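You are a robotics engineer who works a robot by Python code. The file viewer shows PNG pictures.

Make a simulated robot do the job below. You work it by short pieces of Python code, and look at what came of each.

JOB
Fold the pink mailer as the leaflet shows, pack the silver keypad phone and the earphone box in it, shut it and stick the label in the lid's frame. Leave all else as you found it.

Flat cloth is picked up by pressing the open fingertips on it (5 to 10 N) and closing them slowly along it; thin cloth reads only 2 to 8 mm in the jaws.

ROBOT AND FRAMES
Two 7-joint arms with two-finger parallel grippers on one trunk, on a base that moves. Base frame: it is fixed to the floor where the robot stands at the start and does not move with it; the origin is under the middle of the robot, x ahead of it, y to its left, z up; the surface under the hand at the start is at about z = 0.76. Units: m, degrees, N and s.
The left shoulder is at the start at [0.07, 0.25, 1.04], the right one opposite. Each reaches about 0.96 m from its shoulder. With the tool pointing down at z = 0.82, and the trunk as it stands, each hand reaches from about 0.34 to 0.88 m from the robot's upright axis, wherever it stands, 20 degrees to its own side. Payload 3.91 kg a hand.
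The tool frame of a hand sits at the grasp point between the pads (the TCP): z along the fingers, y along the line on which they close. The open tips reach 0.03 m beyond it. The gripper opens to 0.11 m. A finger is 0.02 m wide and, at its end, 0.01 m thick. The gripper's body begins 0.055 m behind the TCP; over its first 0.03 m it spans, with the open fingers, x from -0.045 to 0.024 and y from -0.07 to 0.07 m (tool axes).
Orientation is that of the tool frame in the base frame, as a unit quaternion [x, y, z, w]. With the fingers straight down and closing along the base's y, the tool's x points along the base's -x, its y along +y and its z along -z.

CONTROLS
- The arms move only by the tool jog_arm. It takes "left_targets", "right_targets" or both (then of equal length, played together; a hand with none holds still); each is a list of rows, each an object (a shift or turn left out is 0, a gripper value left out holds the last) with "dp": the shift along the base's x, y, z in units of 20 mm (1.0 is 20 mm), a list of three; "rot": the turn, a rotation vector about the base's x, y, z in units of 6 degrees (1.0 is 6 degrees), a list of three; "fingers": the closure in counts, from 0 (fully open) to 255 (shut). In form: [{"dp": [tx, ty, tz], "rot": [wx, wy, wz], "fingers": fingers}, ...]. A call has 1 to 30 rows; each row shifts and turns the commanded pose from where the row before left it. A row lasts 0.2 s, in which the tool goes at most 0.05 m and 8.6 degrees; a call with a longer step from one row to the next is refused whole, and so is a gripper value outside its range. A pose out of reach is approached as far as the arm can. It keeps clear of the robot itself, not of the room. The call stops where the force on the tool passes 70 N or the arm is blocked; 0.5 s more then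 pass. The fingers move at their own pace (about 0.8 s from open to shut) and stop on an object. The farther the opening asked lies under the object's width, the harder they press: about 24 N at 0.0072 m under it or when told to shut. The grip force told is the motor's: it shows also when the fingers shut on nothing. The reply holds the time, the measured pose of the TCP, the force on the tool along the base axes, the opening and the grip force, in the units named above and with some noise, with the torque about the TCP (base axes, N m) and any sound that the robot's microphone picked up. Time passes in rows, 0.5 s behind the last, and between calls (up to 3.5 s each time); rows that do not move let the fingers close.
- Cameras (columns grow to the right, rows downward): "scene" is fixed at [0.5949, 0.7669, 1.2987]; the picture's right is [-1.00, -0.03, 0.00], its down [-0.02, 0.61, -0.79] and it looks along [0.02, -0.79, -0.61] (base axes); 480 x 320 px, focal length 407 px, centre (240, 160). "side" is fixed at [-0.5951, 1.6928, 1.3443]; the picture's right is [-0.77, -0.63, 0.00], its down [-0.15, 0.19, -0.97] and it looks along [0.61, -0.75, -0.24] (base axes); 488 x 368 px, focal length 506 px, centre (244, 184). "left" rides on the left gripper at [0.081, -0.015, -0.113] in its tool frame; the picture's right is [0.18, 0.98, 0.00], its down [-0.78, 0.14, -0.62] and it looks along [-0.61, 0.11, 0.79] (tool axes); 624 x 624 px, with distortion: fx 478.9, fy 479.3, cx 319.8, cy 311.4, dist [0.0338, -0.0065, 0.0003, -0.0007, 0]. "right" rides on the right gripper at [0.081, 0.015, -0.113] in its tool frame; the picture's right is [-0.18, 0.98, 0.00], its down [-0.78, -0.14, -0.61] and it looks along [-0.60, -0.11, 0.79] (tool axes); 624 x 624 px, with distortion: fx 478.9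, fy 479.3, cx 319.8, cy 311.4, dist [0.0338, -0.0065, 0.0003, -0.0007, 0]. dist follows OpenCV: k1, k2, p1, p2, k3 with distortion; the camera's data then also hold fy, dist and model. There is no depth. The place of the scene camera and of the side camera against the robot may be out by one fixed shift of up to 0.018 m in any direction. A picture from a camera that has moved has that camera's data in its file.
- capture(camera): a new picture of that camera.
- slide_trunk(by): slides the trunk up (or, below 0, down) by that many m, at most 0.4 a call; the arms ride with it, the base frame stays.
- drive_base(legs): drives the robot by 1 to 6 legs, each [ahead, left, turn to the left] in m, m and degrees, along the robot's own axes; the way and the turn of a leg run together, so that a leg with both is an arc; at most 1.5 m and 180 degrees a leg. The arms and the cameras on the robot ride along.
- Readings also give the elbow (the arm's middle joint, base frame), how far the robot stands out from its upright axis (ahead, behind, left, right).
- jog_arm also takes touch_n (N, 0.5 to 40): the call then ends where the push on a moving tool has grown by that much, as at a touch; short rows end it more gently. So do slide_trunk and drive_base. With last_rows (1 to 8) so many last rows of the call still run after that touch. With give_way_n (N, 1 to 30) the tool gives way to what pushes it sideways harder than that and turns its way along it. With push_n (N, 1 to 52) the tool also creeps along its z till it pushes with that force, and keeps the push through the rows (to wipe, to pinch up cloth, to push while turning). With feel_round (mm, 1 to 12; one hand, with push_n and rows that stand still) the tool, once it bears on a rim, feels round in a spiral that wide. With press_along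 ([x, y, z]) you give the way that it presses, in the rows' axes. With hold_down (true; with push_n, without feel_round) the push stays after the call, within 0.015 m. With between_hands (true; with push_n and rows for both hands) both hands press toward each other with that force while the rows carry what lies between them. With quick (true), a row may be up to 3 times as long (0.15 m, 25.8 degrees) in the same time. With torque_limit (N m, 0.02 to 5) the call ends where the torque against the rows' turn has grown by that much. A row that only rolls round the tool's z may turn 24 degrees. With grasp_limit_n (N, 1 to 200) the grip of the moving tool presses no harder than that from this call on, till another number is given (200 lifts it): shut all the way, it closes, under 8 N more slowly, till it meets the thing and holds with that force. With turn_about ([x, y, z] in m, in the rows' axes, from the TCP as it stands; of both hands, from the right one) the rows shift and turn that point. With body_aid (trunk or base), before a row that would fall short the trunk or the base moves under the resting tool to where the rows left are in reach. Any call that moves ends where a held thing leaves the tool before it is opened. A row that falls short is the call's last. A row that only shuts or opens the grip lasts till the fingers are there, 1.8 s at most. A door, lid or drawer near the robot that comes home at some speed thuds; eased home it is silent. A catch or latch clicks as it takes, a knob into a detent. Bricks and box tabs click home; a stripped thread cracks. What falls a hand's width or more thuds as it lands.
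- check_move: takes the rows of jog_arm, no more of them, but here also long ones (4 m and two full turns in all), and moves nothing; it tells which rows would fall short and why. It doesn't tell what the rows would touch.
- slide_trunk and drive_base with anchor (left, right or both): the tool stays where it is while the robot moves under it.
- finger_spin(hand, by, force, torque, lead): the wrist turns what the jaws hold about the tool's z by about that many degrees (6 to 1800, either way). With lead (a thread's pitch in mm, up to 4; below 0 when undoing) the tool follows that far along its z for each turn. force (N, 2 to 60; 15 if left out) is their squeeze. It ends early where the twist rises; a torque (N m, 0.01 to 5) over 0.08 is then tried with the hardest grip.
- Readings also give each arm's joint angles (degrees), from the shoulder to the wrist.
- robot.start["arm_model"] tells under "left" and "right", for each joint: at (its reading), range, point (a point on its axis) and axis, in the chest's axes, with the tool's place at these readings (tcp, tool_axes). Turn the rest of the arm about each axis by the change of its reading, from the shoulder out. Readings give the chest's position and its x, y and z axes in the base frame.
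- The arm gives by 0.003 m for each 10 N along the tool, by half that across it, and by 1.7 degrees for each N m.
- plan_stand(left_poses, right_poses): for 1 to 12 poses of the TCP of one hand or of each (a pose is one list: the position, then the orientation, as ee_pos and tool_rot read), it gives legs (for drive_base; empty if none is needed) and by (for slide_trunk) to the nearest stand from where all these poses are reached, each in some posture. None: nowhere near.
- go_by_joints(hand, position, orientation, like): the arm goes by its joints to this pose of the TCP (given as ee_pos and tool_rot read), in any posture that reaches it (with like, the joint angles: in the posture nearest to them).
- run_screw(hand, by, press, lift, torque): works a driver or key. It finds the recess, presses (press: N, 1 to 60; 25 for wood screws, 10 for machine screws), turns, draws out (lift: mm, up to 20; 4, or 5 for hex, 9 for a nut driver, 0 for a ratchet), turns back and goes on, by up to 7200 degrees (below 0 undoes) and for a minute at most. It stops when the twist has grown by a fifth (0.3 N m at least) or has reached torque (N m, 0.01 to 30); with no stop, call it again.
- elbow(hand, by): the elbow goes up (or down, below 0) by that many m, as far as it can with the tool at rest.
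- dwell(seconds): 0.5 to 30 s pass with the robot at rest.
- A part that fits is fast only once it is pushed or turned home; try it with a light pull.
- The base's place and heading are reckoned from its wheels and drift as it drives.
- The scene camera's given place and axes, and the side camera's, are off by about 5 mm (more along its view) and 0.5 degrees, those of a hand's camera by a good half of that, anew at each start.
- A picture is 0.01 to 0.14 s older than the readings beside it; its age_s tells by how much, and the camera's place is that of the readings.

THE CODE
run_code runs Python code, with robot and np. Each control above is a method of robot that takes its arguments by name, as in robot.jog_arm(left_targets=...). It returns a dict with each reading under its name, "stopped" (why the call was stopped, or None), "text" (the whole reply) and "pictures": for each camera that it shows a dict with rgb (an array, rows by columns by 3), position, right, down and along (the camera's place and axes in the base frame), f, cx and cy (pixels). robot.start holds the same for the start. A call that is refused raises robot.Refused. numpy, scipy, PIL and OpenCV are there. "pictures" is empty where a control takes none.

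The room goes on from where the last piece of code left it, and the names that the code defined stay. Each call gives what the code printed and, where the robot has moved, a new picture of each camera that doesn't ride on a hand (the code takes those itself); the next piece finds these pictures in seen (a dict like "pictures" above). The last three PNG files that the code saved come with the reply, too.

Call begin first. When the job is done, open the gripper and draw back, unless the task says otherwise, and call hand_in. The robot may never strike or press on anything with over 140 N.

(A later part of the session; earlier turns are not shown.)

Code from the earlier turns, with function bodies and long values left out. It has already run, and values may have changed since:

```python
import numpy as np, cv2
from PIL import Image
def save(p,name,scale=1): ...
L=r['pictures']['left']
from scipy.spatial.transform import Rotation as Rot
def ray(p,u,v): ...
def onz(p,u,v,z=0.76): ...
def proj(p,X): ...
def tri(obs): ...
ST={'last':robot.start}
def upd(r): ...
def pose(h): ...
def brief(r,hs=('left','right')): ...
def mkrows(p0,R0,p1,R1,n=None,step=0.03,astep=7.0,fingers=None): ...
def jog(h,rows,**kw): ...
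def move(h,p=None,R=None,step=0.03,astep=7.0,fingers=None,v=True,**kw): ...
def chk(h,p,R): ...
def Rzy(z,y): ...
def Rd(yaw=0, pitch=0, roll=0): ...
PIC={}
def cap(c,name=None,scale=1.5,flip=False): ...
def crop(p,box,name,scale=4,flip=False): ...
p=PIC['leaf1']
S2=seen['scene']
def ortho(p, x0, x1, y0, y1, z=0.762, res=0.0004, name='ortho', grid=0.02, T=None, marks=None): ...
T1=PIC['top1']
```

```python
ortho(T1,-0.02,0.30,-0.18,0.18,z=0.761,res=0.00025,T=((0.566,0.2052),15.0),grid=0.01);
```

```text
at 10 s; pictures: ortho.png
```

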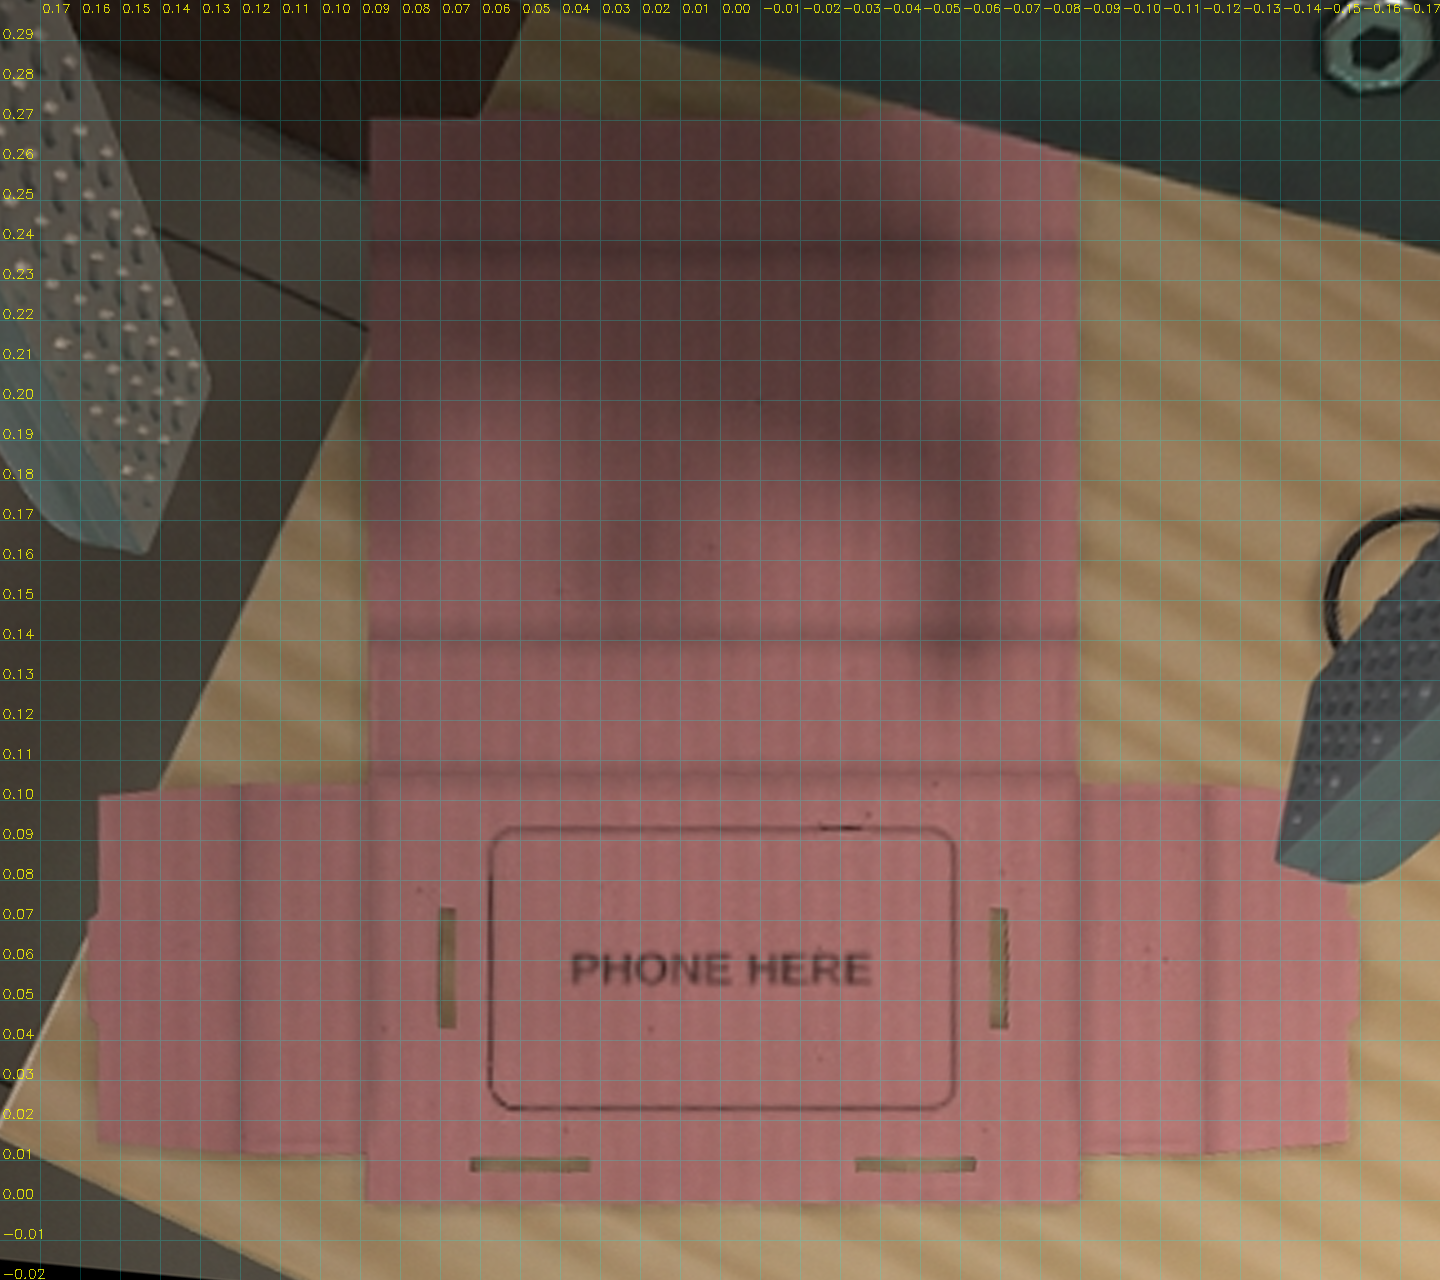

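```python
p0,R0=pose('left')
def totool(p,p0,R0):
    q=dict(p);Ri=R0.inv()
    q['position']=Ri.apply(np.array(p['position'])-p0)
    for k in('right','down','along'): q[k]=Ri.apply(p[k])
    return q
q=totool(T1,p0,R0)
def onplane(p,u,v,n,d):
    o,r=ray(p,u,v);n=np.array(n,float);return o+r*(d-n@o)/(n@r)
for uv in [(362,463),(330,455),(295,452),(270,465),(235,505),(205,555),(145,553),(90,610),(0,720),(1205,605),(1250,607),(1280,628),(1340,730),(1385,745),(1560,1000)]:
    print(uv,onplane(q,uv[0]/2.5,uv[1]/2.5,[1,0,0],0.01))
print(onplane(q,368/2.5,610/2.5,[0,1,0],-0.055),onplane(q,362/2.5,463/2.5,[0,1,0],-0.055),onplane(q,1156/2.5,718/2.5,[0,1,0],0.055),onplane(q,1205/2.5,605/2.5,[0,1,0],0.055))
```

```text
(362, 463) [ 0.01   -0.0564  0.028 ]
(330, 455) [ 0.01   -0.0605  0.0287]
(295, 452) [ 0.01   -0.0644  0.0279]
(270, 465) [ 0.01   -0.0658  0.0234]
(235, 505) [ 0.01   -0.0659  0.0123]
(205, 555) [ 0.01   -0.0648  0.0007]
(145, 553) [ 0.01   -0.0701 -0.0008]
(90, 610) [ 0.01   -0.0702 -0.0126]
(0, 720) [ 0.01   -0.0693 -0.0306]
(1205, 605) [0.01   0.0539 0.0275]
(1250, 607) [0.01   0.0607 0.029 ]
(1280, 628) [0.01   0.0634 0.0243]
(1340, 730) [0.01  0.063 0.001]
(1385, 745) [ 0.01    0.0679 -0.0008]
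(1560, 1000) [ 0.01    0.0686 -0.0396]
[-0.0078 -0.055   0.0228] [ 0.0123 -0.055   0.0233] [-0.0099  0.055   0.0294] [0.0089 0.055  0.0298]
at 10 s; pictures: none, as the robot has not moved
```

```python
def rows_path(p0,R0,poses,**kw):
    rows=[]
    for p1,R1 in poses:
        rows+=mkrows(p0,R0,p1,R1,**kw);p0,R0=np.array(p1),R1
    return rows
def fork_R(phi,side,cam,yaw=0):
    # side +1 left flap, -1 right flap; tool x = cam * flap direction
    d=np.array([0,side*np.cos(np.radians(phi)),np.sin(np.radians(phi))])*cam
    z=np.array([1.,0,0]);y=np.cross(z,d)
    return Rot.from_euler('z',yaw,degrees=True)*Rzy(z,y)
for h,side in(('left',1),('right',-1)):
  for cam in(1,-1):
    p0,R0=pose(h)
    P=[([0.56,0.03+side*0.14,0.9],fork_R(90,side,cam))] 
    for ph in(45,0,45,90,135,180,215):
        P.append(([0.56,0.03+side*0.11,0.79],fork_R(ph,side,cam)))
    rows=rows_path(p0,R0,P[:1],n=6)+rows_path(np.array(P[0][0]),P[0][1],P[1:],n=2)
    print(h,cam,len(rows),robot.check_move(**{h+'_targets':rows})['text'])
```

```text
left 1 20 every row is in reach
left -1 20 every row is in reach
right 1 20 right hand would fall short: row 5, 6, 7, 8, 9, 10, 11, 12, 13, 14, 15, 16, 17, 18, 19, 20 (row 5: joint 3, 7 at its end (1 is at the shoulder); short by 0.005 m and 4.0 degrees; another posture of the arm reaches the last pose; with body_aid the robot looks for a place from which the rows are in reach)
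right -1 20 right hand would fall short: row 6, 7, 8, 9, 10, 11, 12, 13, 14, 15, 16, 17, 18, 19, 20 (row 6: joint 3, 5 at its end (1 is at the shoulder); short by 0.016 m and 11.0 degrees; another posture of the arm reaches the last pose; with body_aid the robot looks for a place from which the rows are in reach)
at 10 s; pictures: scene, side
```

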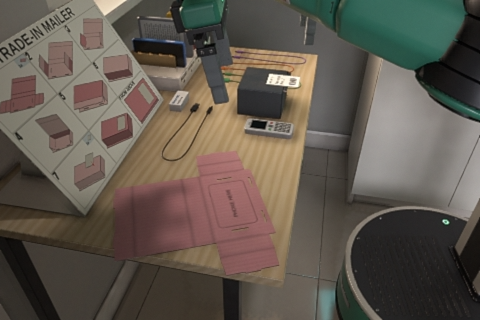

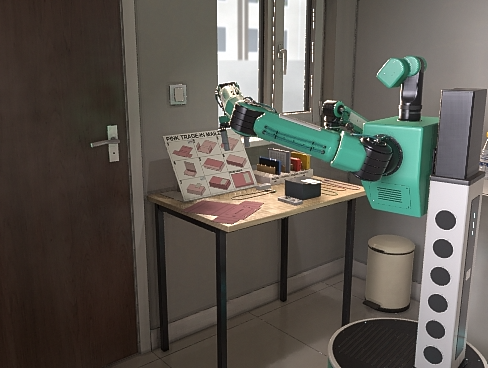

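```python
move('right',[0.58,-0.14,1.05],Rd(0,-5))
cap('right','rtop1',1); crop(PIC['rtop1'],(0,0,624,400),'rtop1',2.5,flip=True)
move('right',[0.74,-0.18,1.02],Rd(0,-5))
cap('right','rtop2',1); crop(PIC['rtop2'],(0,0,624,400),'rtop2',2.5,flip=True)
```

```text
t=12.2 stopped=None
 right: p=[0.5789, -0.1392, 1.05] z=[-0.08  -0.002 -0.997] y=[-0.002  1.    -0.002] F=[0.3, -0.5, -0.7] T=[-0.03, -0.01, -0.03] w=0.1101 g=0.0
 right joints allow a turn about the tool's z of: [310.0, -50.0]
t=14.0 stopped=None
 right: p=[0.74, -0.1802, 1.0187] z=[-0.09  -0.002 -0.996] y=[-0.004  1.    -0.002] F=[-0.3, 0.0, -0.1] T=[0.02, 0.0, -0.01] w=0.1101 g=0.0
 right joints allow a turn about the tool's z of: [330.0, -20.0]
at 14 s; pictures: scene, side, rtop1.png, rtop2.png
```

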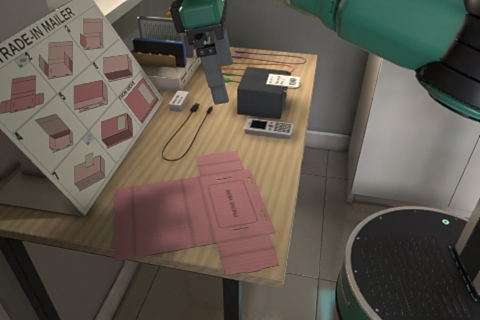

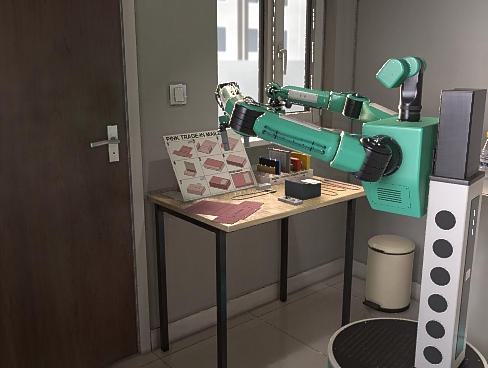

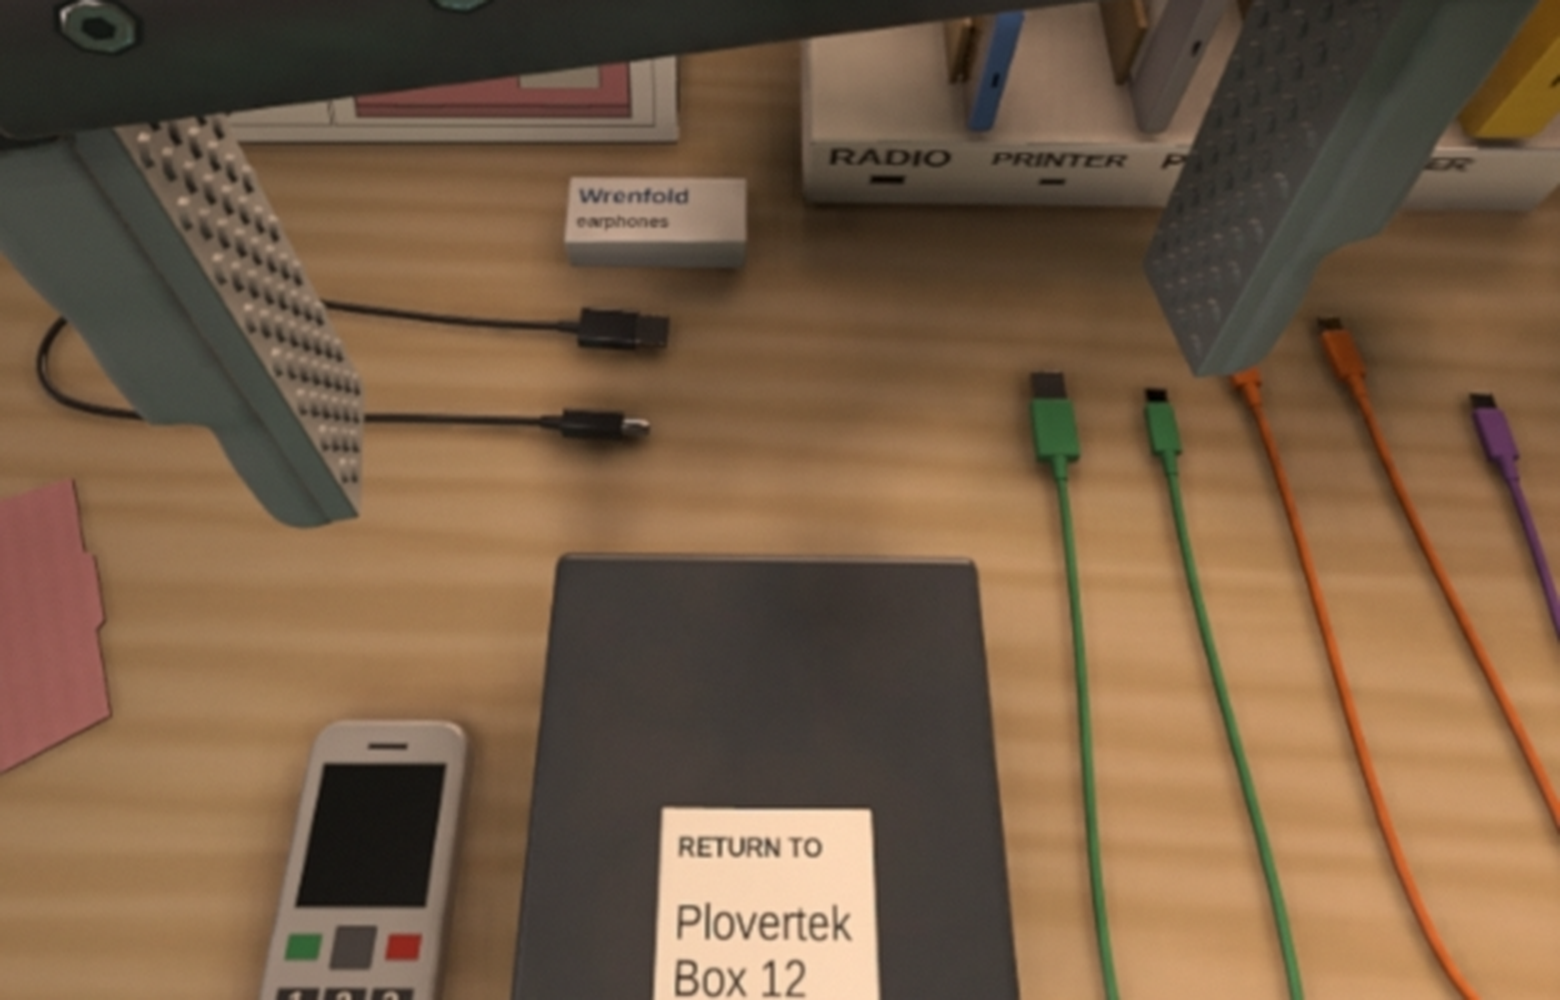

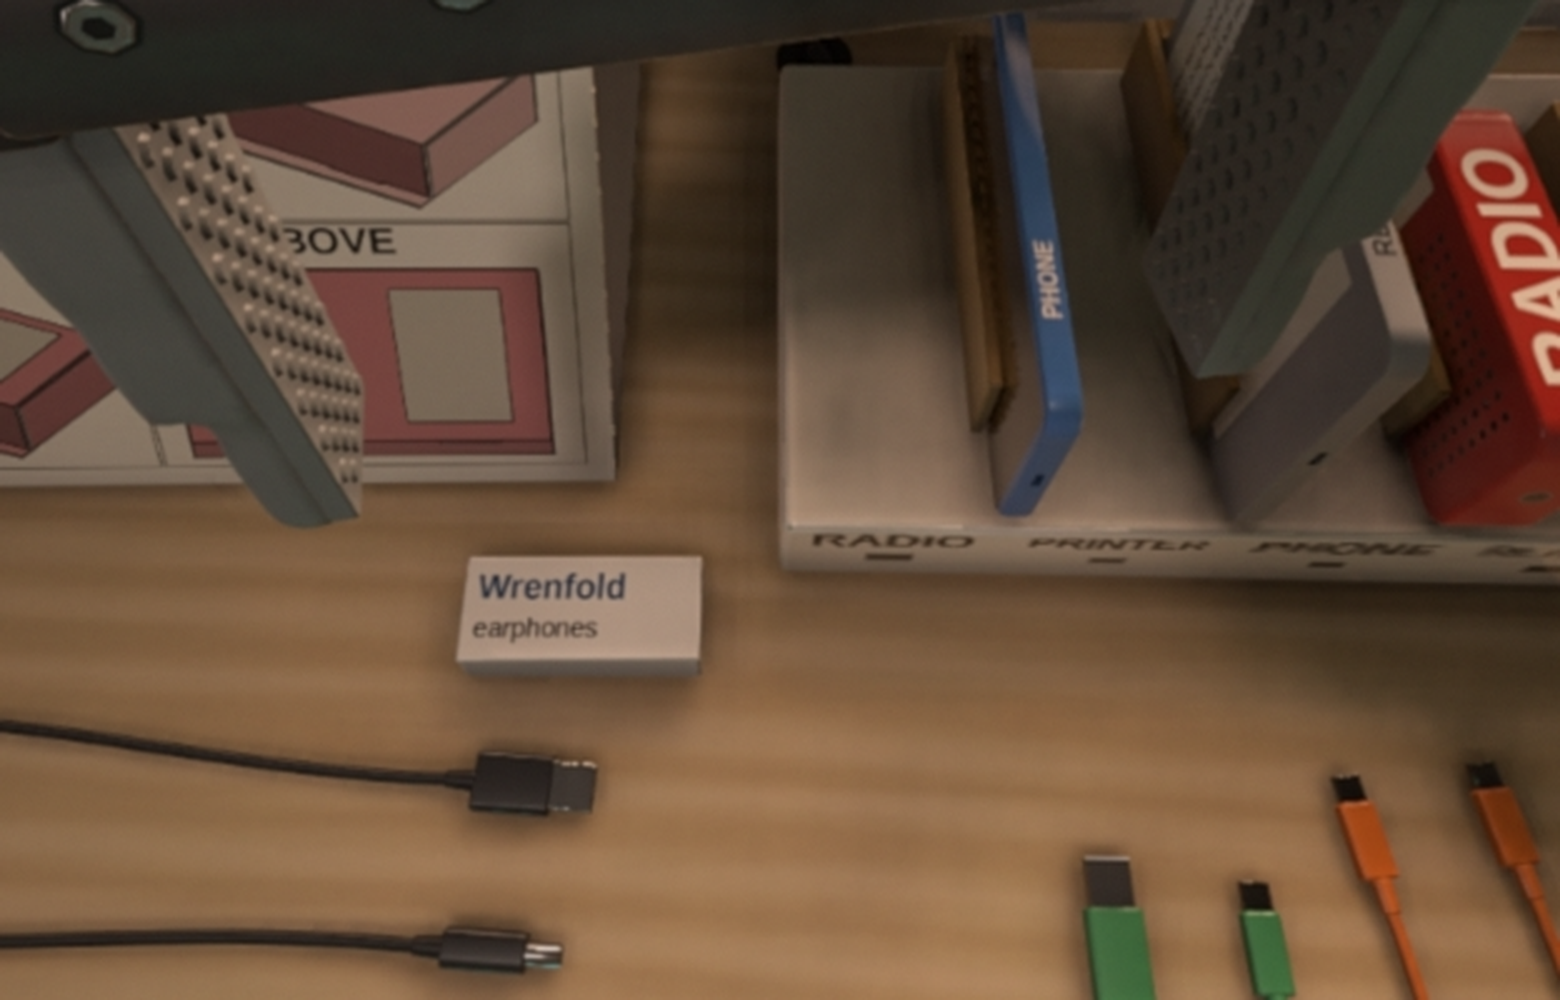

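```python
move('right',[0.52,-0.18,1.0],Rd(0,0))
move('left',[0.52,0.18,1.0],Rd(0,0))
r=upd(robot.drive_base(legs=[[-0.08,0.10,0],[0,0.235,0],[0,0,-9.5]]))
print(r['text'])
```

```text
t=16.1 stopped=None
 right: p=[0.5206, -0.1814, 1.0013] z=[ 0.     0.002 -1.   ] y=[0.006 1.    0.002] F=[-0.2, 0.1, 0.7] T=[-0.05, 0.02, -0.03] w=0.1101 g=0.1
 right joints allow a turn about the tool's z of: [300.0, -60.0]
t=17.5 stopped=None
 left: p=[0.5192, 0.1816, 0.9982] z=[ 0.002  0.002 -1.   ] y=[-0.006  1.     0.002] F=[0.3, 0.0, 0.2] T=[0.03, -0.01, -0.03] w=0.1101 g=0.0
 left joints allow a turn about the tool's z of: [240.0, -110.0]
t: 20.9
left_ee_pos: [0.4618, 0.4306, 0.9982]
left_tool_rot: [0.078, 0.997, -0.002, 0.0]
left_contact_force: [0.1, 0.2, 0.6]
left_torque: [-0.02, 0.02, 0.02]
left_width: 0.1101
left_gripper_force: 0.0
left_joint angles: [114.0, 43.6, -96.8, 110.0, 109.5, -93.2, 66.3]
left_elbow: [0.3479, 0.7813, 1.1619]
right_ee_pos: [0.4052, 0.072, 1.0022]
right_tool_rot: [0.084, 0.996, 0.001, 0.0]
right_contact_force: [0.3, -0.4, 0.3]
right_torque: [0.01, -0.02, -0.01]
right_width: 0.1101
right_gripper_force: 0.1
right_joint angles: [110.4, 43.6, -91.8, 109.5, -71.9, 96.4, -112.9]
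right_elbow: [0.1849, -0.228, 1.1461]
trunk travel left (down, up): [-0.476, 0.464]
robot x, y, heading: [-0.0755, 0.335, -9.2]
stands out: [0.573, 0.29, 0.584, 0.58]
chest position: [-0.0774, 0.3333, 1.0401]
chest axes: [[0.987, -0.1604, -0.0038], [0.1604, 0.9871, -0.0007], [0.0039, 0.0001, 1.0]]
at 21 s; pictures: scene, side
```

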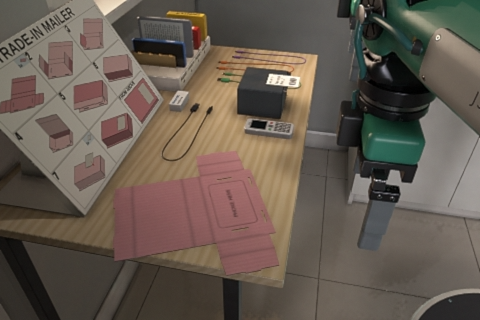

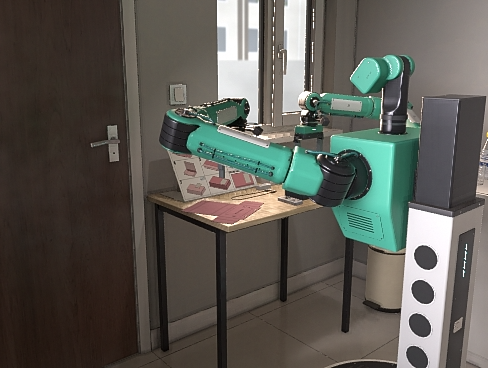

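```python
CAL={'left':[],'right':[]}
def viewpose(target,dist,yaw,pitch,roll=0,ang=16):
    R_=Rd(yaw,pitch,roll)
    # line of sight passing between the fingers
    d=R_.apply([-np.sin(np.radians(37-ang)),0.0,np.cos(np.radians(37-ang))])
    cam=np.array(target)-d*dist
    return cam-R_.apply([0.081,0,-0.113]),R_
tgt=[0.617,0.219,0.76]
for i,(d,yaw,pit,rol) in enumerate([(0.36,-10,-15,0),(0.28,-50,0,0),(0.27,-80,-15,0),(0.26,0,15,0),(0.30,35,-10,0),(0.25,-10,-15,-25)]):
    p,R_=viewpose(tgt,d,yaw,pit,rol)
    r=move('left',p,R_,v=False); robot.dwell(seconds=0.5)
    print(p,r['left_ee_pos'],r['stopped'])
    CAL['left'].append(robot.capture(camera='left')['pictures']['left'])
Image.fromarray(np.vstack([np.hstack([c['rgb'][:400] for c in CAL['left'][k:k+3]]) for k in(0,3)])).save('cal.png')
move('left',[0.50,0.45,1.0],Rd(-10,0))
```

```text
[0.6282 0.217  0.9879] [0.6287, 0.2169, 0.9871] None
[0.6046 0.2338 0.9084] [0.6048, 0.2324, 0.9081] None
[0.6206 0.1985 0.8984] [0.6193, 0.1967, 0.8996] None
[0.5717 0.219  0.8822] [0.573, 0.2187, 0.8843] None
[0.6194 0.2207 0.9291] [0.6195, 0.2202, 0.9283] None
[0.6482 0.2644 0.8674] [0.6489, 0.2646, 0.8661] None
t=39.2 stopped=None
 left: p=[0.5004, 0.4485, 0.9994] z=[-0.002  0.002 -1.   ] y=[0.171 0.985 0.002] F=[-0.3, 0.0, -0.6] T=[0.04, -0.01, 0.01] w=0.1101 g=0.0
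 left joints allow a turn about the tool's z of: [230.0, -110.0]
at 39 s; pictures: scene, side, cal.png
```

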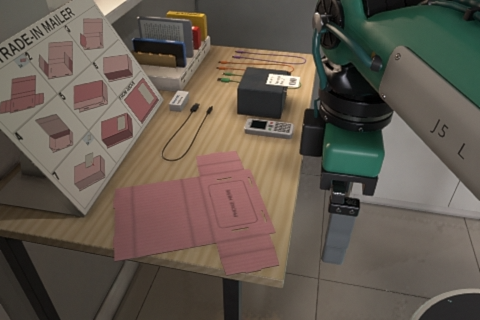

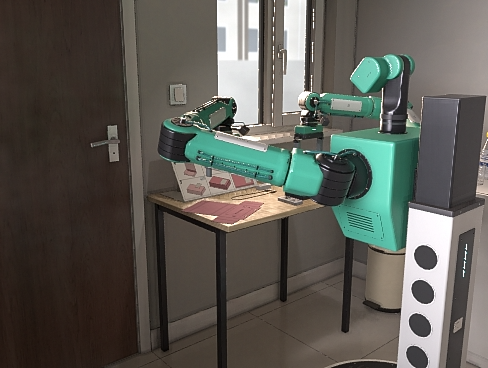

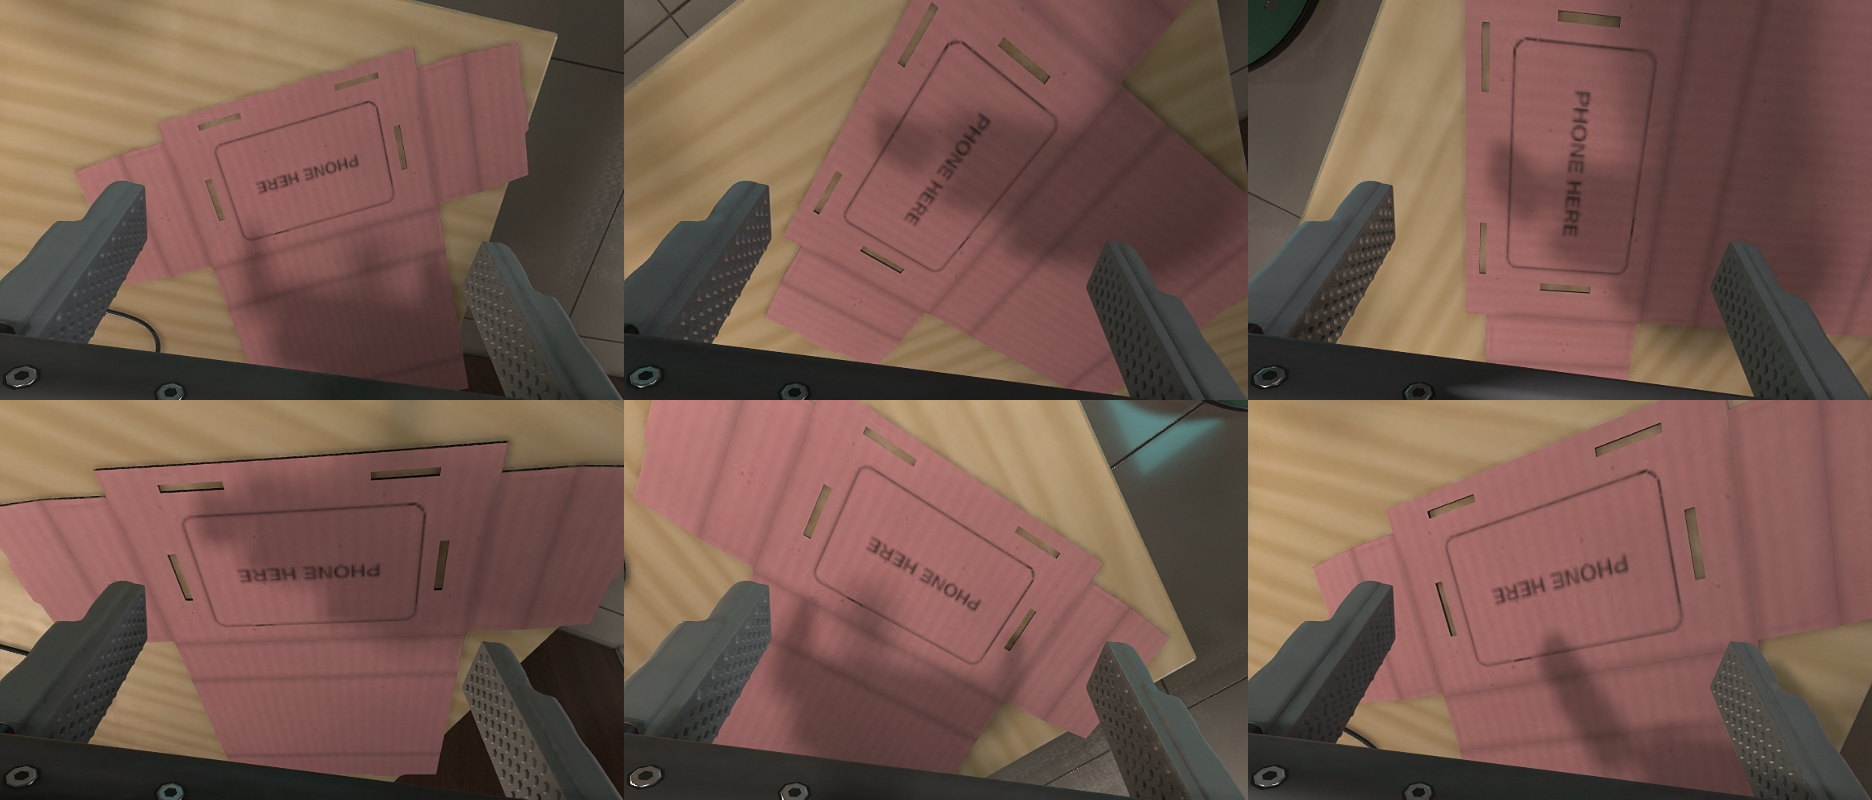

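```python
for i,(d,yaw,pit,rol) in enumerate([(0.36,-10,-15,0),(0.30,-40,-10,0),(0.26,-10,15,0),(0.28,30,0,0),(0.27,60,-15,0),(0.25,-10,-15,25)]):
    p,R_=viewpose(tgt,d,yaw,pit,rol)
    r=move('right',p,R_,v=False); robot.dwell(seconds=0.5)
    print(p,r['right_ee_pos'],r['stopped'])
    CAL['right'].append(robot.capture(camera='right')['pictures']['right'])
Image.fromarray(np.vstack([np.hstack([c['rgb'][:400] for c in CAL['right'][k:k+3]]) for k in(0,3)])).save('calr.png')
move('right',[0.50,0.08,1.0],Rd(-10,0))
```

```text
[0.6282 0.217  0.9879] [0.6268, 0.2201, 0.9858] None
[0.6192 0.2171 0.9291] [0.6199, 0.2154, 0.93] None
[0.5724 0.2269 0.8822] [0.5722, 0.2253, 0.8827] None
[0.6002 0.2093 0.9084] [0.6007, 0.2094, 0.9097] None
[0.6274 0.237  0.8984] [0.6075, 0.2159, 0.9054] None
[0.6308 0.1657 0.8674] [0.6304, 0.1618, 0.8683] None
t=55.7 stopped=None
 right: p=[0.4952, 0.0827, 1.0009] z=[ 0.004 -0.002 -1.   ] y=[ 0.169  0.986 -0.002] F=[-0.1, 0.8, 0.3] T=[-0.01, 0.02, 0.02] w=0.1101 g=0.1
 right joints allow a turn about the tool's z of: [310.0, -50.0]
at 56 s; pictures: scene, side, calr.png
```

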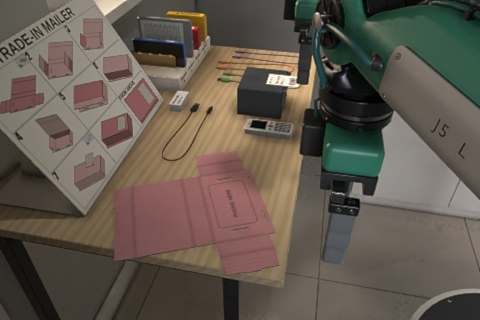

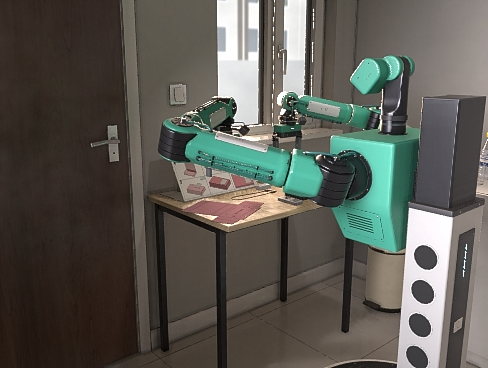

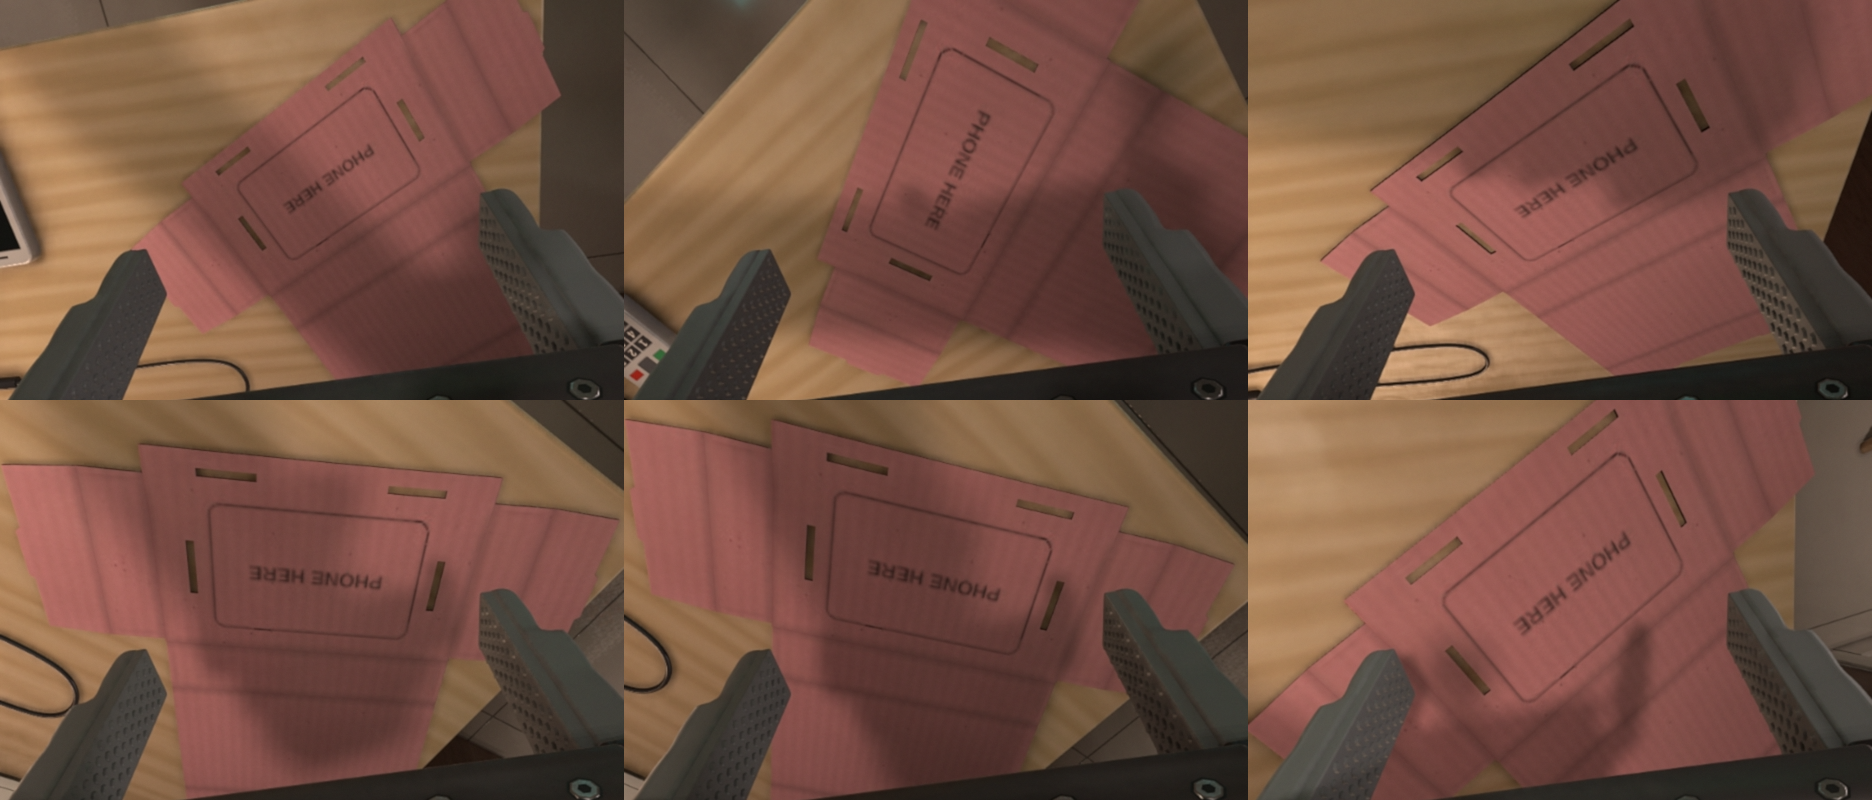

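```python
from scipy.optimize import least_squares
import os
RES=0.0003;BOX=(0.0,0.104,-0.078,0.078)
def hp(im):
    g=np.log(im[...,0].astype(np.float32)+5)
    return cv2.GaussianBlur(g,(0,0),1.5)-cv2.GaussianBlur(g,(0,0),10)
def loc2w(T,P):
    P=np.atleast_2d(np.array(P,float))
    return Rot.from_euler('z',T[1],degrees=True).apply(P)+np.array([T[0][0],T[0][1],0])
def w2loc(T,P):
    P=np.atleast_2d(np.array(P,float))
    return Rot.from_euler('z',-T[1],degrees=True).apply(P-np.array([T[0][0],T[0][1],0]))
T0=((0.566,0.2052),15.0)
TEMPL=hp(ortho(T1,*BOX,z=0.761,res=RES,T=T0,grid=0,name='/tmp/o'))
GP=np.array([[u,v] for u in(0.023,0.058,0.093) for v in(-0.058,0,0.058)])
def uv2px(G): return np.stack([(BOX[3]-G[:,1])/RES,(BOX[1]-G[:,0])/RES],1)
def px2uv(P): return np.stack([BOX[1]-P[:,1]*RES,BOX[3]-P[:,0]*RES],1)
def match(p,T,z=0.761,mode=cv2.MOTION_HOMOGRAPHY):
    im=hp(ortho(p,*BOX,z=z,res=RES,T=T,grid=0,name='/tmp/o'))
    m=60
    res=cv2.matchTemplate(im,TEMPL[m:-m,m:-m],cv2.TM_CCOEFF_NORMED);_,mx,_,l=cv2.minMaxLoc(res)
    W=np.eye(3,dtype=np.float32);W[0,2]=l[0]-m;W[1,2]=l[1]-m
    cc,W2=cv2.findTransformECC(TEMPL,im,W[:2].copy(),cv2.MOTION_AFFINE,(3,100,1e-6),None,5)
    W[:2]=W2
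    if mode==cv2.MOTION_HOMOGRAPHY: cc,W=cv2.findTransformECC(TEMPL,im,W,mode,(3,100,1e-6),None,1)
    Q=cv2.perspectiveTransform(uv2px(GP)[None].astype(np.float32),W)[0]
    G=px2uv(Q);Xw=loc2w(T,np.c_[G,np.full(len(G),z)])
    return cc,proj(p,Xw),G
OBS=[]
for h in CAL:
    for c in CAL[h]:
        cc,px,G=match(c,T0);OBS.append((h,c,px));print(h,round(cc,2),np.round((G-GP).mean(0)*1000,1))
def corr(p,x):
    q=dict(p);M=np.stack([p['right'],p['down'],p['along']],1)
    U,_,Vt=np.linalg.svd(M);M=U@Vt
    q['position']=np.array(p['position'])+M@x[:3]
    M=M@Rot.from_rotvec(x[3:6]).as_matrix()
    q['right'],q['down'],q['along']=M.T
    return q
def resid(x):
    T=((x[12],x[13]),x[14]);X=loc2w(T,np.c_[GP*x[16],np.full(len(GP),x[15])])
    out=[(proj(corr(c,x[:6] if h=='left' else x[6:12]),X)-px).ravel() for h,c,px in OBS]
    pri=np.r_[x[:3]/0.003,x[3:6]/0.005,x[6:9]/0.003,x[9:12]/0.005]*1.5
    return np.r_[np.concatenate(out),pri]
x0=np.r_[np.zeros(12),0.566,0.2052,15,0.761,1]
s=least_squares(resid,x0,x_scale=np.r_[np.full(14,0.001),0.1,0.001,0.01])
print(s.x,np.sqrt(np.mean(resid(s.x)[:-12]**2)))
print(np.round(resid(s.x)[:-12].reshape(12,-1,2).mean(1),1))
```

```text
left 0.99 [-0.2 -3.1]
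Traceback (most recent call last):
  File "code15", line 33, in <module>
    cc,px,G=match(c,T0);OBS.append((h,c,px));print(h,round(cc,2),np.round((G-GP).mean(0)*1000,1))
            ~~~~~^^^^^^
  File "code15", line 24, in match
    cc,W2=cv2.findTransformECC(TEMPL,im,W[:2].copy(),cv2.MOTION_AFFINE,(3,100,1e-6),None,5)
          ~~~~~~~~~~~~~~~~~~~~^^^^^^^^^^^^^^^^^^^^^^^^^^^^^^^^^^^^^^^^^^^^^^^^^^^^^^^^^^^^^
cv2.error: OpenCV(4.12.0) /io/opencv/modules/video/src/ecc.cpp:589: error: (-7:Iterations do not converge) The algorithm stopped before its convergence. The correlation is going to be minimized. Images may be uncorrelated or non-overlapped in function 'findTransformECC'
at 56 s; pictures: o.png
```

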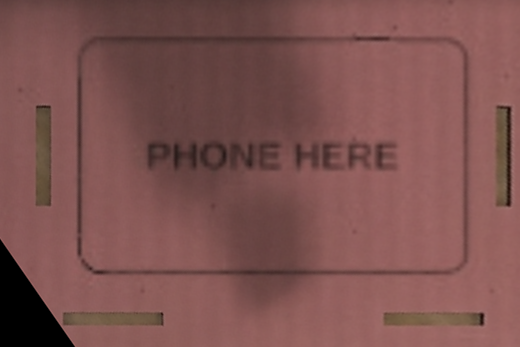

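```python
def ortho_raw(p,x0,x1,y0,y1,z,res,T):
    xs=np.arange(x1,x0,-res); ys=np.arange(y1,y0,-res)
    X,Y=np.meshgrid(xs,ys,indexing='ij')
    P=loc2w(T,np.stack([X.ravel(),Y.ravel(),np.full(X.size,z)],1))
    Q=P-np.array(p['position'])
    c=np.stack([Q@np.array(p['right']),Q@np.array(p['down']),Q@np.array(p['along'])],1)
    x=c[:,0]/c[:,2];y=c[:,1]/c[:,2]
    if p.get('dist') is not None:
        k1,k2,p1,p2,k3=p['dist'];r2=x*x+y*y;f=1+k1*r2+k2*r2*r2
        x,y=x*f+2*p1*x*y+p2*(r2+2*x*x),y*f+p1*(r2+2*y*y)+2*p2*x*y
    u=(x*p['f']+p['cx']).reshape(X.shape).astype(np.float32);v=(y*p.get('fy',p['f'])+p['cy']).reshape(X.shape).astype(np.float32)
    return cv2.remap(np.ascontiguousarray(p['rgb']),u,v,cv2.INTER_CUBIC,borderMode=cv2.BORDER_REPLICATE)
def match(p,T,z=0.761,mode=cv2.MOTION_HOMOGRAPHY):
    o=ortho_raw(p,*BOX,z,RES,T)
    im=np.clip(hp(o),-0.3,0.15)
    m=45
    res=cv2.matchTemplate(im,TEMPL[m:-m,m:-m],cv2.TM_CCOEFF_NORMED);_,mx,_,l=cv2.minMaxLoc(res)
    W=np.eye(3,dtype=np.float32);W[0,2]=l[0]-m;W[1,2]=l[1]-m
    cc,W2=cv2.findTransformECC(TEMPL,im,W[:2].copy(),cv2.MOTION_EUCLIDEAN,(3,100,1e-6),None,9)
    cc,W2=cv2.findTransformECC(TEMPL,im,W2,cv2.MOTION_AFFINE,(3,100,1e-6),None,3)
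    W[:2]=W2
    if mode==cv2.MOTION_HOMOGRAPHY: cc,W=cv2.findTransformECC(TEMPL,im,W,mode,(3,100,1e-6),None,1)
    Q=cv2.perspectiveTransform(uv2px(GP)[None].astype(np.float32),W)[0]
    G=px2uv(Q);Xw=loc2w(T,np.c_[G,np.full(len(G),z)])
    return cc,proj(p,Xw),G
OBS=[]
for h in CAL:
    for c in CAL[h]:
        try:
            cc,px,G=match(c,T0);print(h,round(cc,2),np.round((G-GP).mean(0)*1000,1))
            if cc>0.6: OBS.append((h,c,px))
        except Exception as e: print(h,'fail')
def corr(p,x):
    q=dict(p);M=np.stack([p['right'],p['down'],p['along']],1)
    U,_,Vt=np.linalg.svd(M);M=U@Vt
    q['position']=np.array(p['position'])+M@x[:3]
    M=M@Rot.from_rotvec(x[3:6]).as_matrix()
    q['right'],q['down'],q['along']=M.T
    return q
def resid(x):
    T=((x[12],x[13]),x[14]);X=loc2w(T,np.c_[GP*x[16],np.full(len(GP),x[15])])
    out=[(proj(corr(c,x[:6] if h=='left' else x[6:12]),X)-px).ravel() for h,c,px in OBS]
    pri=np.r_[x[:3]/0.003,x[3:6]/0.005,x[6:9]/0.003,x[9:12]/0.005]*1.5
    return np.r_[np.concatenate(out),pri]
x0=np.r_[np.zeros(12),0.566,0.2052,15,0.761,1]
s=least_squares(resid,x0,x_scale=np.r_[np.full(14,0.001),0.1,0.001,0.01])
print(s.x,np.sqrt(np.mean(resid(s.x)[:-12]**2)))
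print(np.round(resid(s.x)[:-12].reshape(len(OBS),-1,2).mean(1),1))
```

```text
left 0.99 [-0.2 -3.1]
left 0.96 [-0.5 -3.3]
left 0.97 [ 0.9 -0.8]
left 0.91 [ 0.2 -4.2]
left 0.97 [ 0.9 -3.8]
left 0.92 [-0. -5.]
right 0.95 [ 0.3 -5.3]
right 0.95 [-0.8 -4. ]
right 0.91 [ 0.2 -5.1]
right 0.91 [ 3.9 -5. ]
right 0.92 [ 2.3 -5.2]
right 0.95 [-0.3 -5.8]
[ 0.0029  0.0008  0.0003 -0.0021 -0.0046 -0.002   0.0036  0.0006 -0.002
  0.0014 -0.0024  0.0004  0.5683  0.2032 14.987   0.7617  0.9993] 0.9400671688951467
[[-0.1  0.2]
 [ 1.4 -1.1]
 [-1.7  1. ]
 [ 0.3  0.3]
 [-1.2  0. ]
 [ 1.2 -0.4]
 [ 0.2  0.2]
 [-0.3  0.4]
 [-0.1  0.9]
 [-0.6 -2.3]
 [-0.5  0.9]
 [ 1.3 -0.2]]
at 56 s; pictures: none, as the robot has not moved
```

```python
CX={'left':s.x[:6].copy(),'right':s.x[6:12].copy()}
TM=((s.x[12],s.x[13]),s.x[14])
def cap(c,name=None,scale=2,flip=False,rows=400,show=True):
    p=robot.capture(camera=c)['pictures'][c]
    if c in CX: p=corr(p,CX[c])
    name=name or c
    PIC[name]=p
    if show:
        im=Image.fromarray(p['rgb'][:rows] if c in CX else p['rgb'])
        if flip: im=im.rotate(180)
        im.resize((int(im.width*scale),int(im.height*scale)),Image.LANCZOS).save(name+'.png')
    return p
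c0=corr(CAL['left'][0],CX['left'])
ortho(c0,0.47,0.80,0.05,0.42,z=0.76,res=0.0003,grid=0.01)
# arm model
AM=robot.start['arm_model']
def fk(h,q,allp=False):
    a=AM[h];Rm=np.eye(3);t=np.zeros(3);pts=[]
    for i in range(7):
        ax=np.array(a['axis'][i]);ax=ax/np.linalg.norm(ax);pt=np.array(a['point'][i])
        pts.append(Rm@pt+t)
        Ri=Rot.from_rotvec(ax*np.radians(q[i]-a['at'][i])).as_matrix()
        t=t+Rm@(pt-Ri@pt);Rm=Rm@Ri
    r=ST['last'];C=np.array(r['chest axes']).T;c=np.array(r['chest position'])
    p=C@(Rm@np.array(a['tcp'])+t)+c;R_=C@Rm@np.array(a['tool_axes']).T
    if allp: return p,Rot.from_matrix(R_),np.array(pts)@C.T+c
    return p,Rot.from_matrix(R_)
r=upd(robot.dwell(seconds=0.5))
for h in('left','right'):
    p,R_,pts=fk(h,r[h+'_joint angles'],True);print(p,r[h+'_ee_pos'],R_.as_quat(),r[h+'_tool_rot'],pts[3],r[h+'_elbow'])
def ik(h,p,R_,q0,wq=0.0002,qref=None):
    lo,hi=np.array(AM[h]['range']).T
    qref=np.array(q0 if qref is None else qref,float)
    def f(q):
        pp,RR=fk(h,q);return np.r_[(pp-p)*10,(RR*R_.inv()).as_rotvec()*2,(q-qref)*wq]
    s_=least_squares(f,np.clip(q0,lo+2.1,hi-2.1),bounds=(lo+2,hi-2),x_scale=30)
    return s_.x,np.linalg.norm(f(s_.x)[:6])
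```

```text
[0.4978 0.4508 1.0012] [0.5008, 0.4497, 0.9995] [0.0856 0.9963 0.0005 0.0016] [0.086, 0.996, 0.001, -0.001] [0.3514 0.787  1.1377] [0.3524, 0.7845, 1.1389]
[0.4925 0.0835 1.003 ] [0.4952, 0.0828, 1.0009] [ 0.0852  0.9964 -0.0005  0.0047] [0.085, 0.996, -0.001, 0.002] [ 0.2482 -0.1828  1.1067] [0.2465, -0.1829, 1.1058]
at 56 s; pictures: scene, side, ortho.png
```

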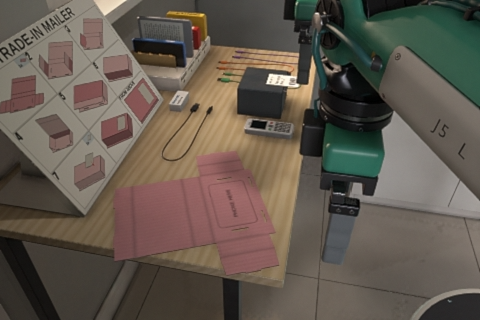

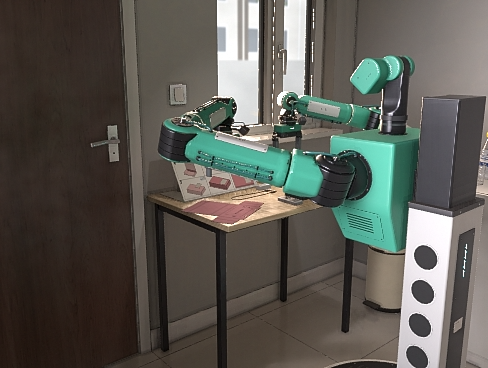

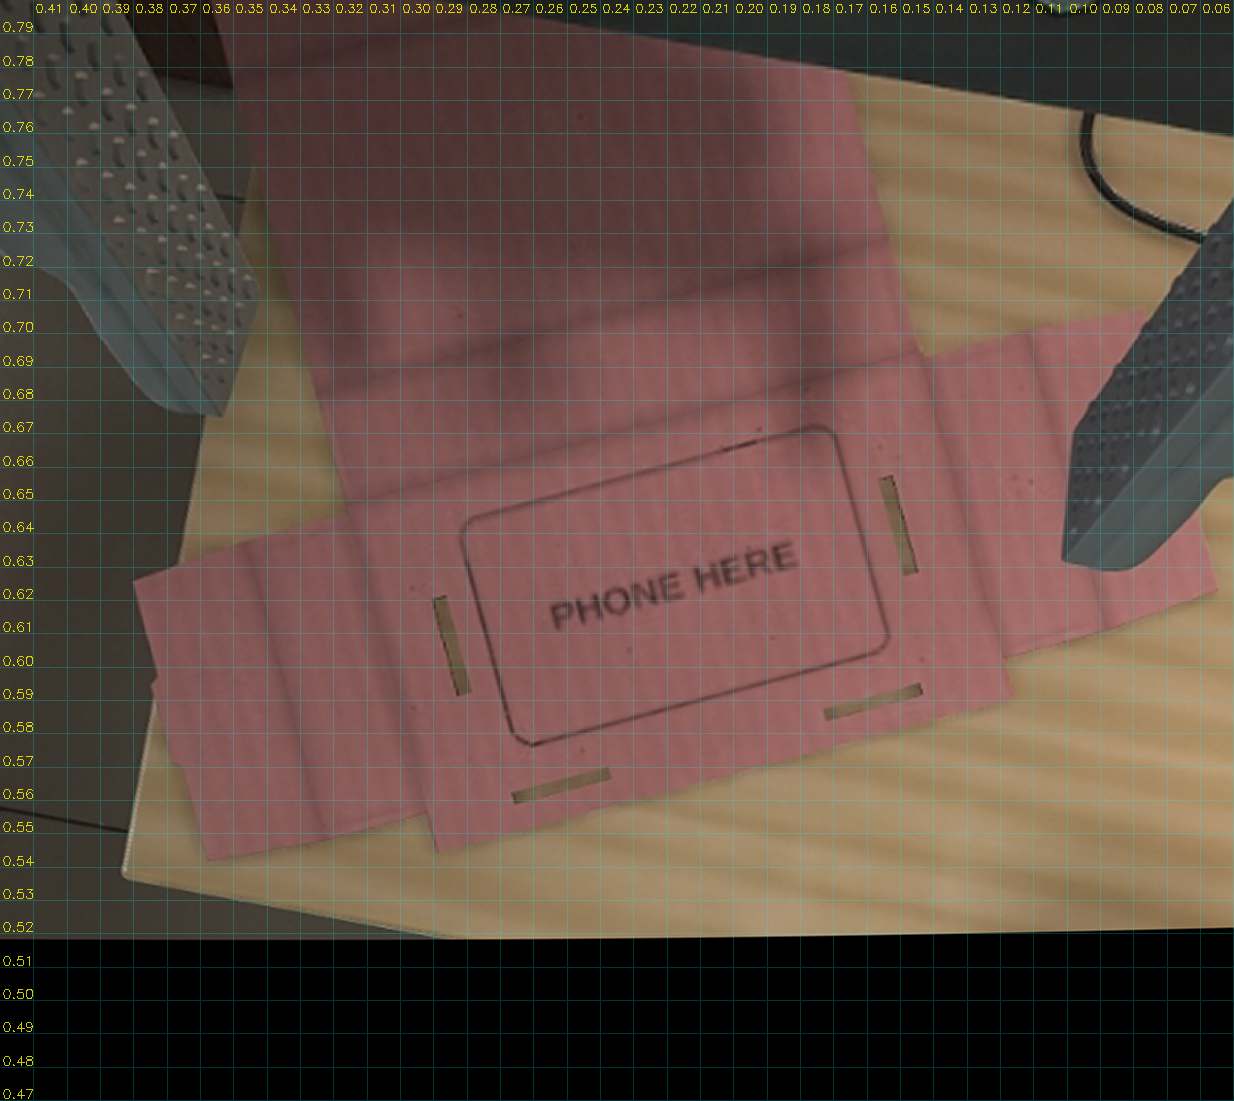

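```python
TT=((0.537,0.3835),-10.4)
def W(T,u,v,z): return loc2w(T,[u,v,z])[0]
def cnt(w): return int(round(255*(1-w/0.11)))
def settle(h,p,R_,tol=0.0005,n=2):
    for i in range(n):
        r=upd(robot.jog_arm(**{h+'_targets':[{},{}]}))
        p0,R0=pose(h)
        if np.linalg.norm(p0-p)<tol and (R_*R0.inv()).magnitude()<0.005: break
        r=move(h,p,R_,v=False)
    return r
move('left',W(TM,0.075,0,0.90),Rd(15),fingers=cnt(0.085))
move('left',W(TM,0.075,0,0.802),Rd(15))
r=settle('left',W(TM,0.075,0,0.802),Rd(15));brief(r,['left'])
r=jog('left',[{'dp':[0,0,-0.05]}]*18,touch_n=3);brief(r,['left'])
cap('left');
```

```text
t=58.7 stopped=None
 left: p=[0.6369, 0.2202, 0.8984] z=[-0.005  0.007 -1.   ] y=[-0.258  0.966  0.008] F=[-0.7, 0.7, 0.1] T=[0.01, 0.0, 0.01] w=0.0851 g=0.0
 left joints allow a turn about the tool's z of: [240.0, -100.0]
t=59.9 stopped=None
 left: p=[0.6427, 0.2266, 0.8027] z=[ 0.004 -0.001 -1.   ] y=[-0.258  0.966 -0.003] F=[0.0, 0.5, 0.1] T=[0.0, 0.0, -0.01] w=0.0851 g=0.1
 left joints allow a turn about the tool's z of: [240.0, -100.0]
t=62.0 stopped=None
 left: p=[0.6398, 0.2212, 0.8017] z=[ 0.002  0.    -1.   ] y=[-0.266  0.964 -0.   ] F=[-0.7, 0.5, -0.1] T=[0.02, 0.04, -0.02] w=0.0851 g=0.1
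 left joints allow a turn about the tool's z of: [240.0, -100.0]
t=65.3 stopped=stopped in row 14 (left hand): the force on the tool changed by as much as was asked; the commanded pose now lies on the row's line, as far along as the tool got
 left: p=[0.6401, 0.2214, 0.7924] z=[ 0.  0. -1.] y=[-0.266  0.964  0.   ] F=[0.3, -0.3, 1.6] T=[0.01, 0.01, -0.03] w=0.0851 g=0.1
 left joints allow a turn about the tool's z of: [240.0, -100.0] | stopped in row 14 (left hand): the force on the tool changed by as much as was asked; the commanded pose now lies on the row's line, as far along as the tool got
at 65 s; pictures: scene, side, left.png
```

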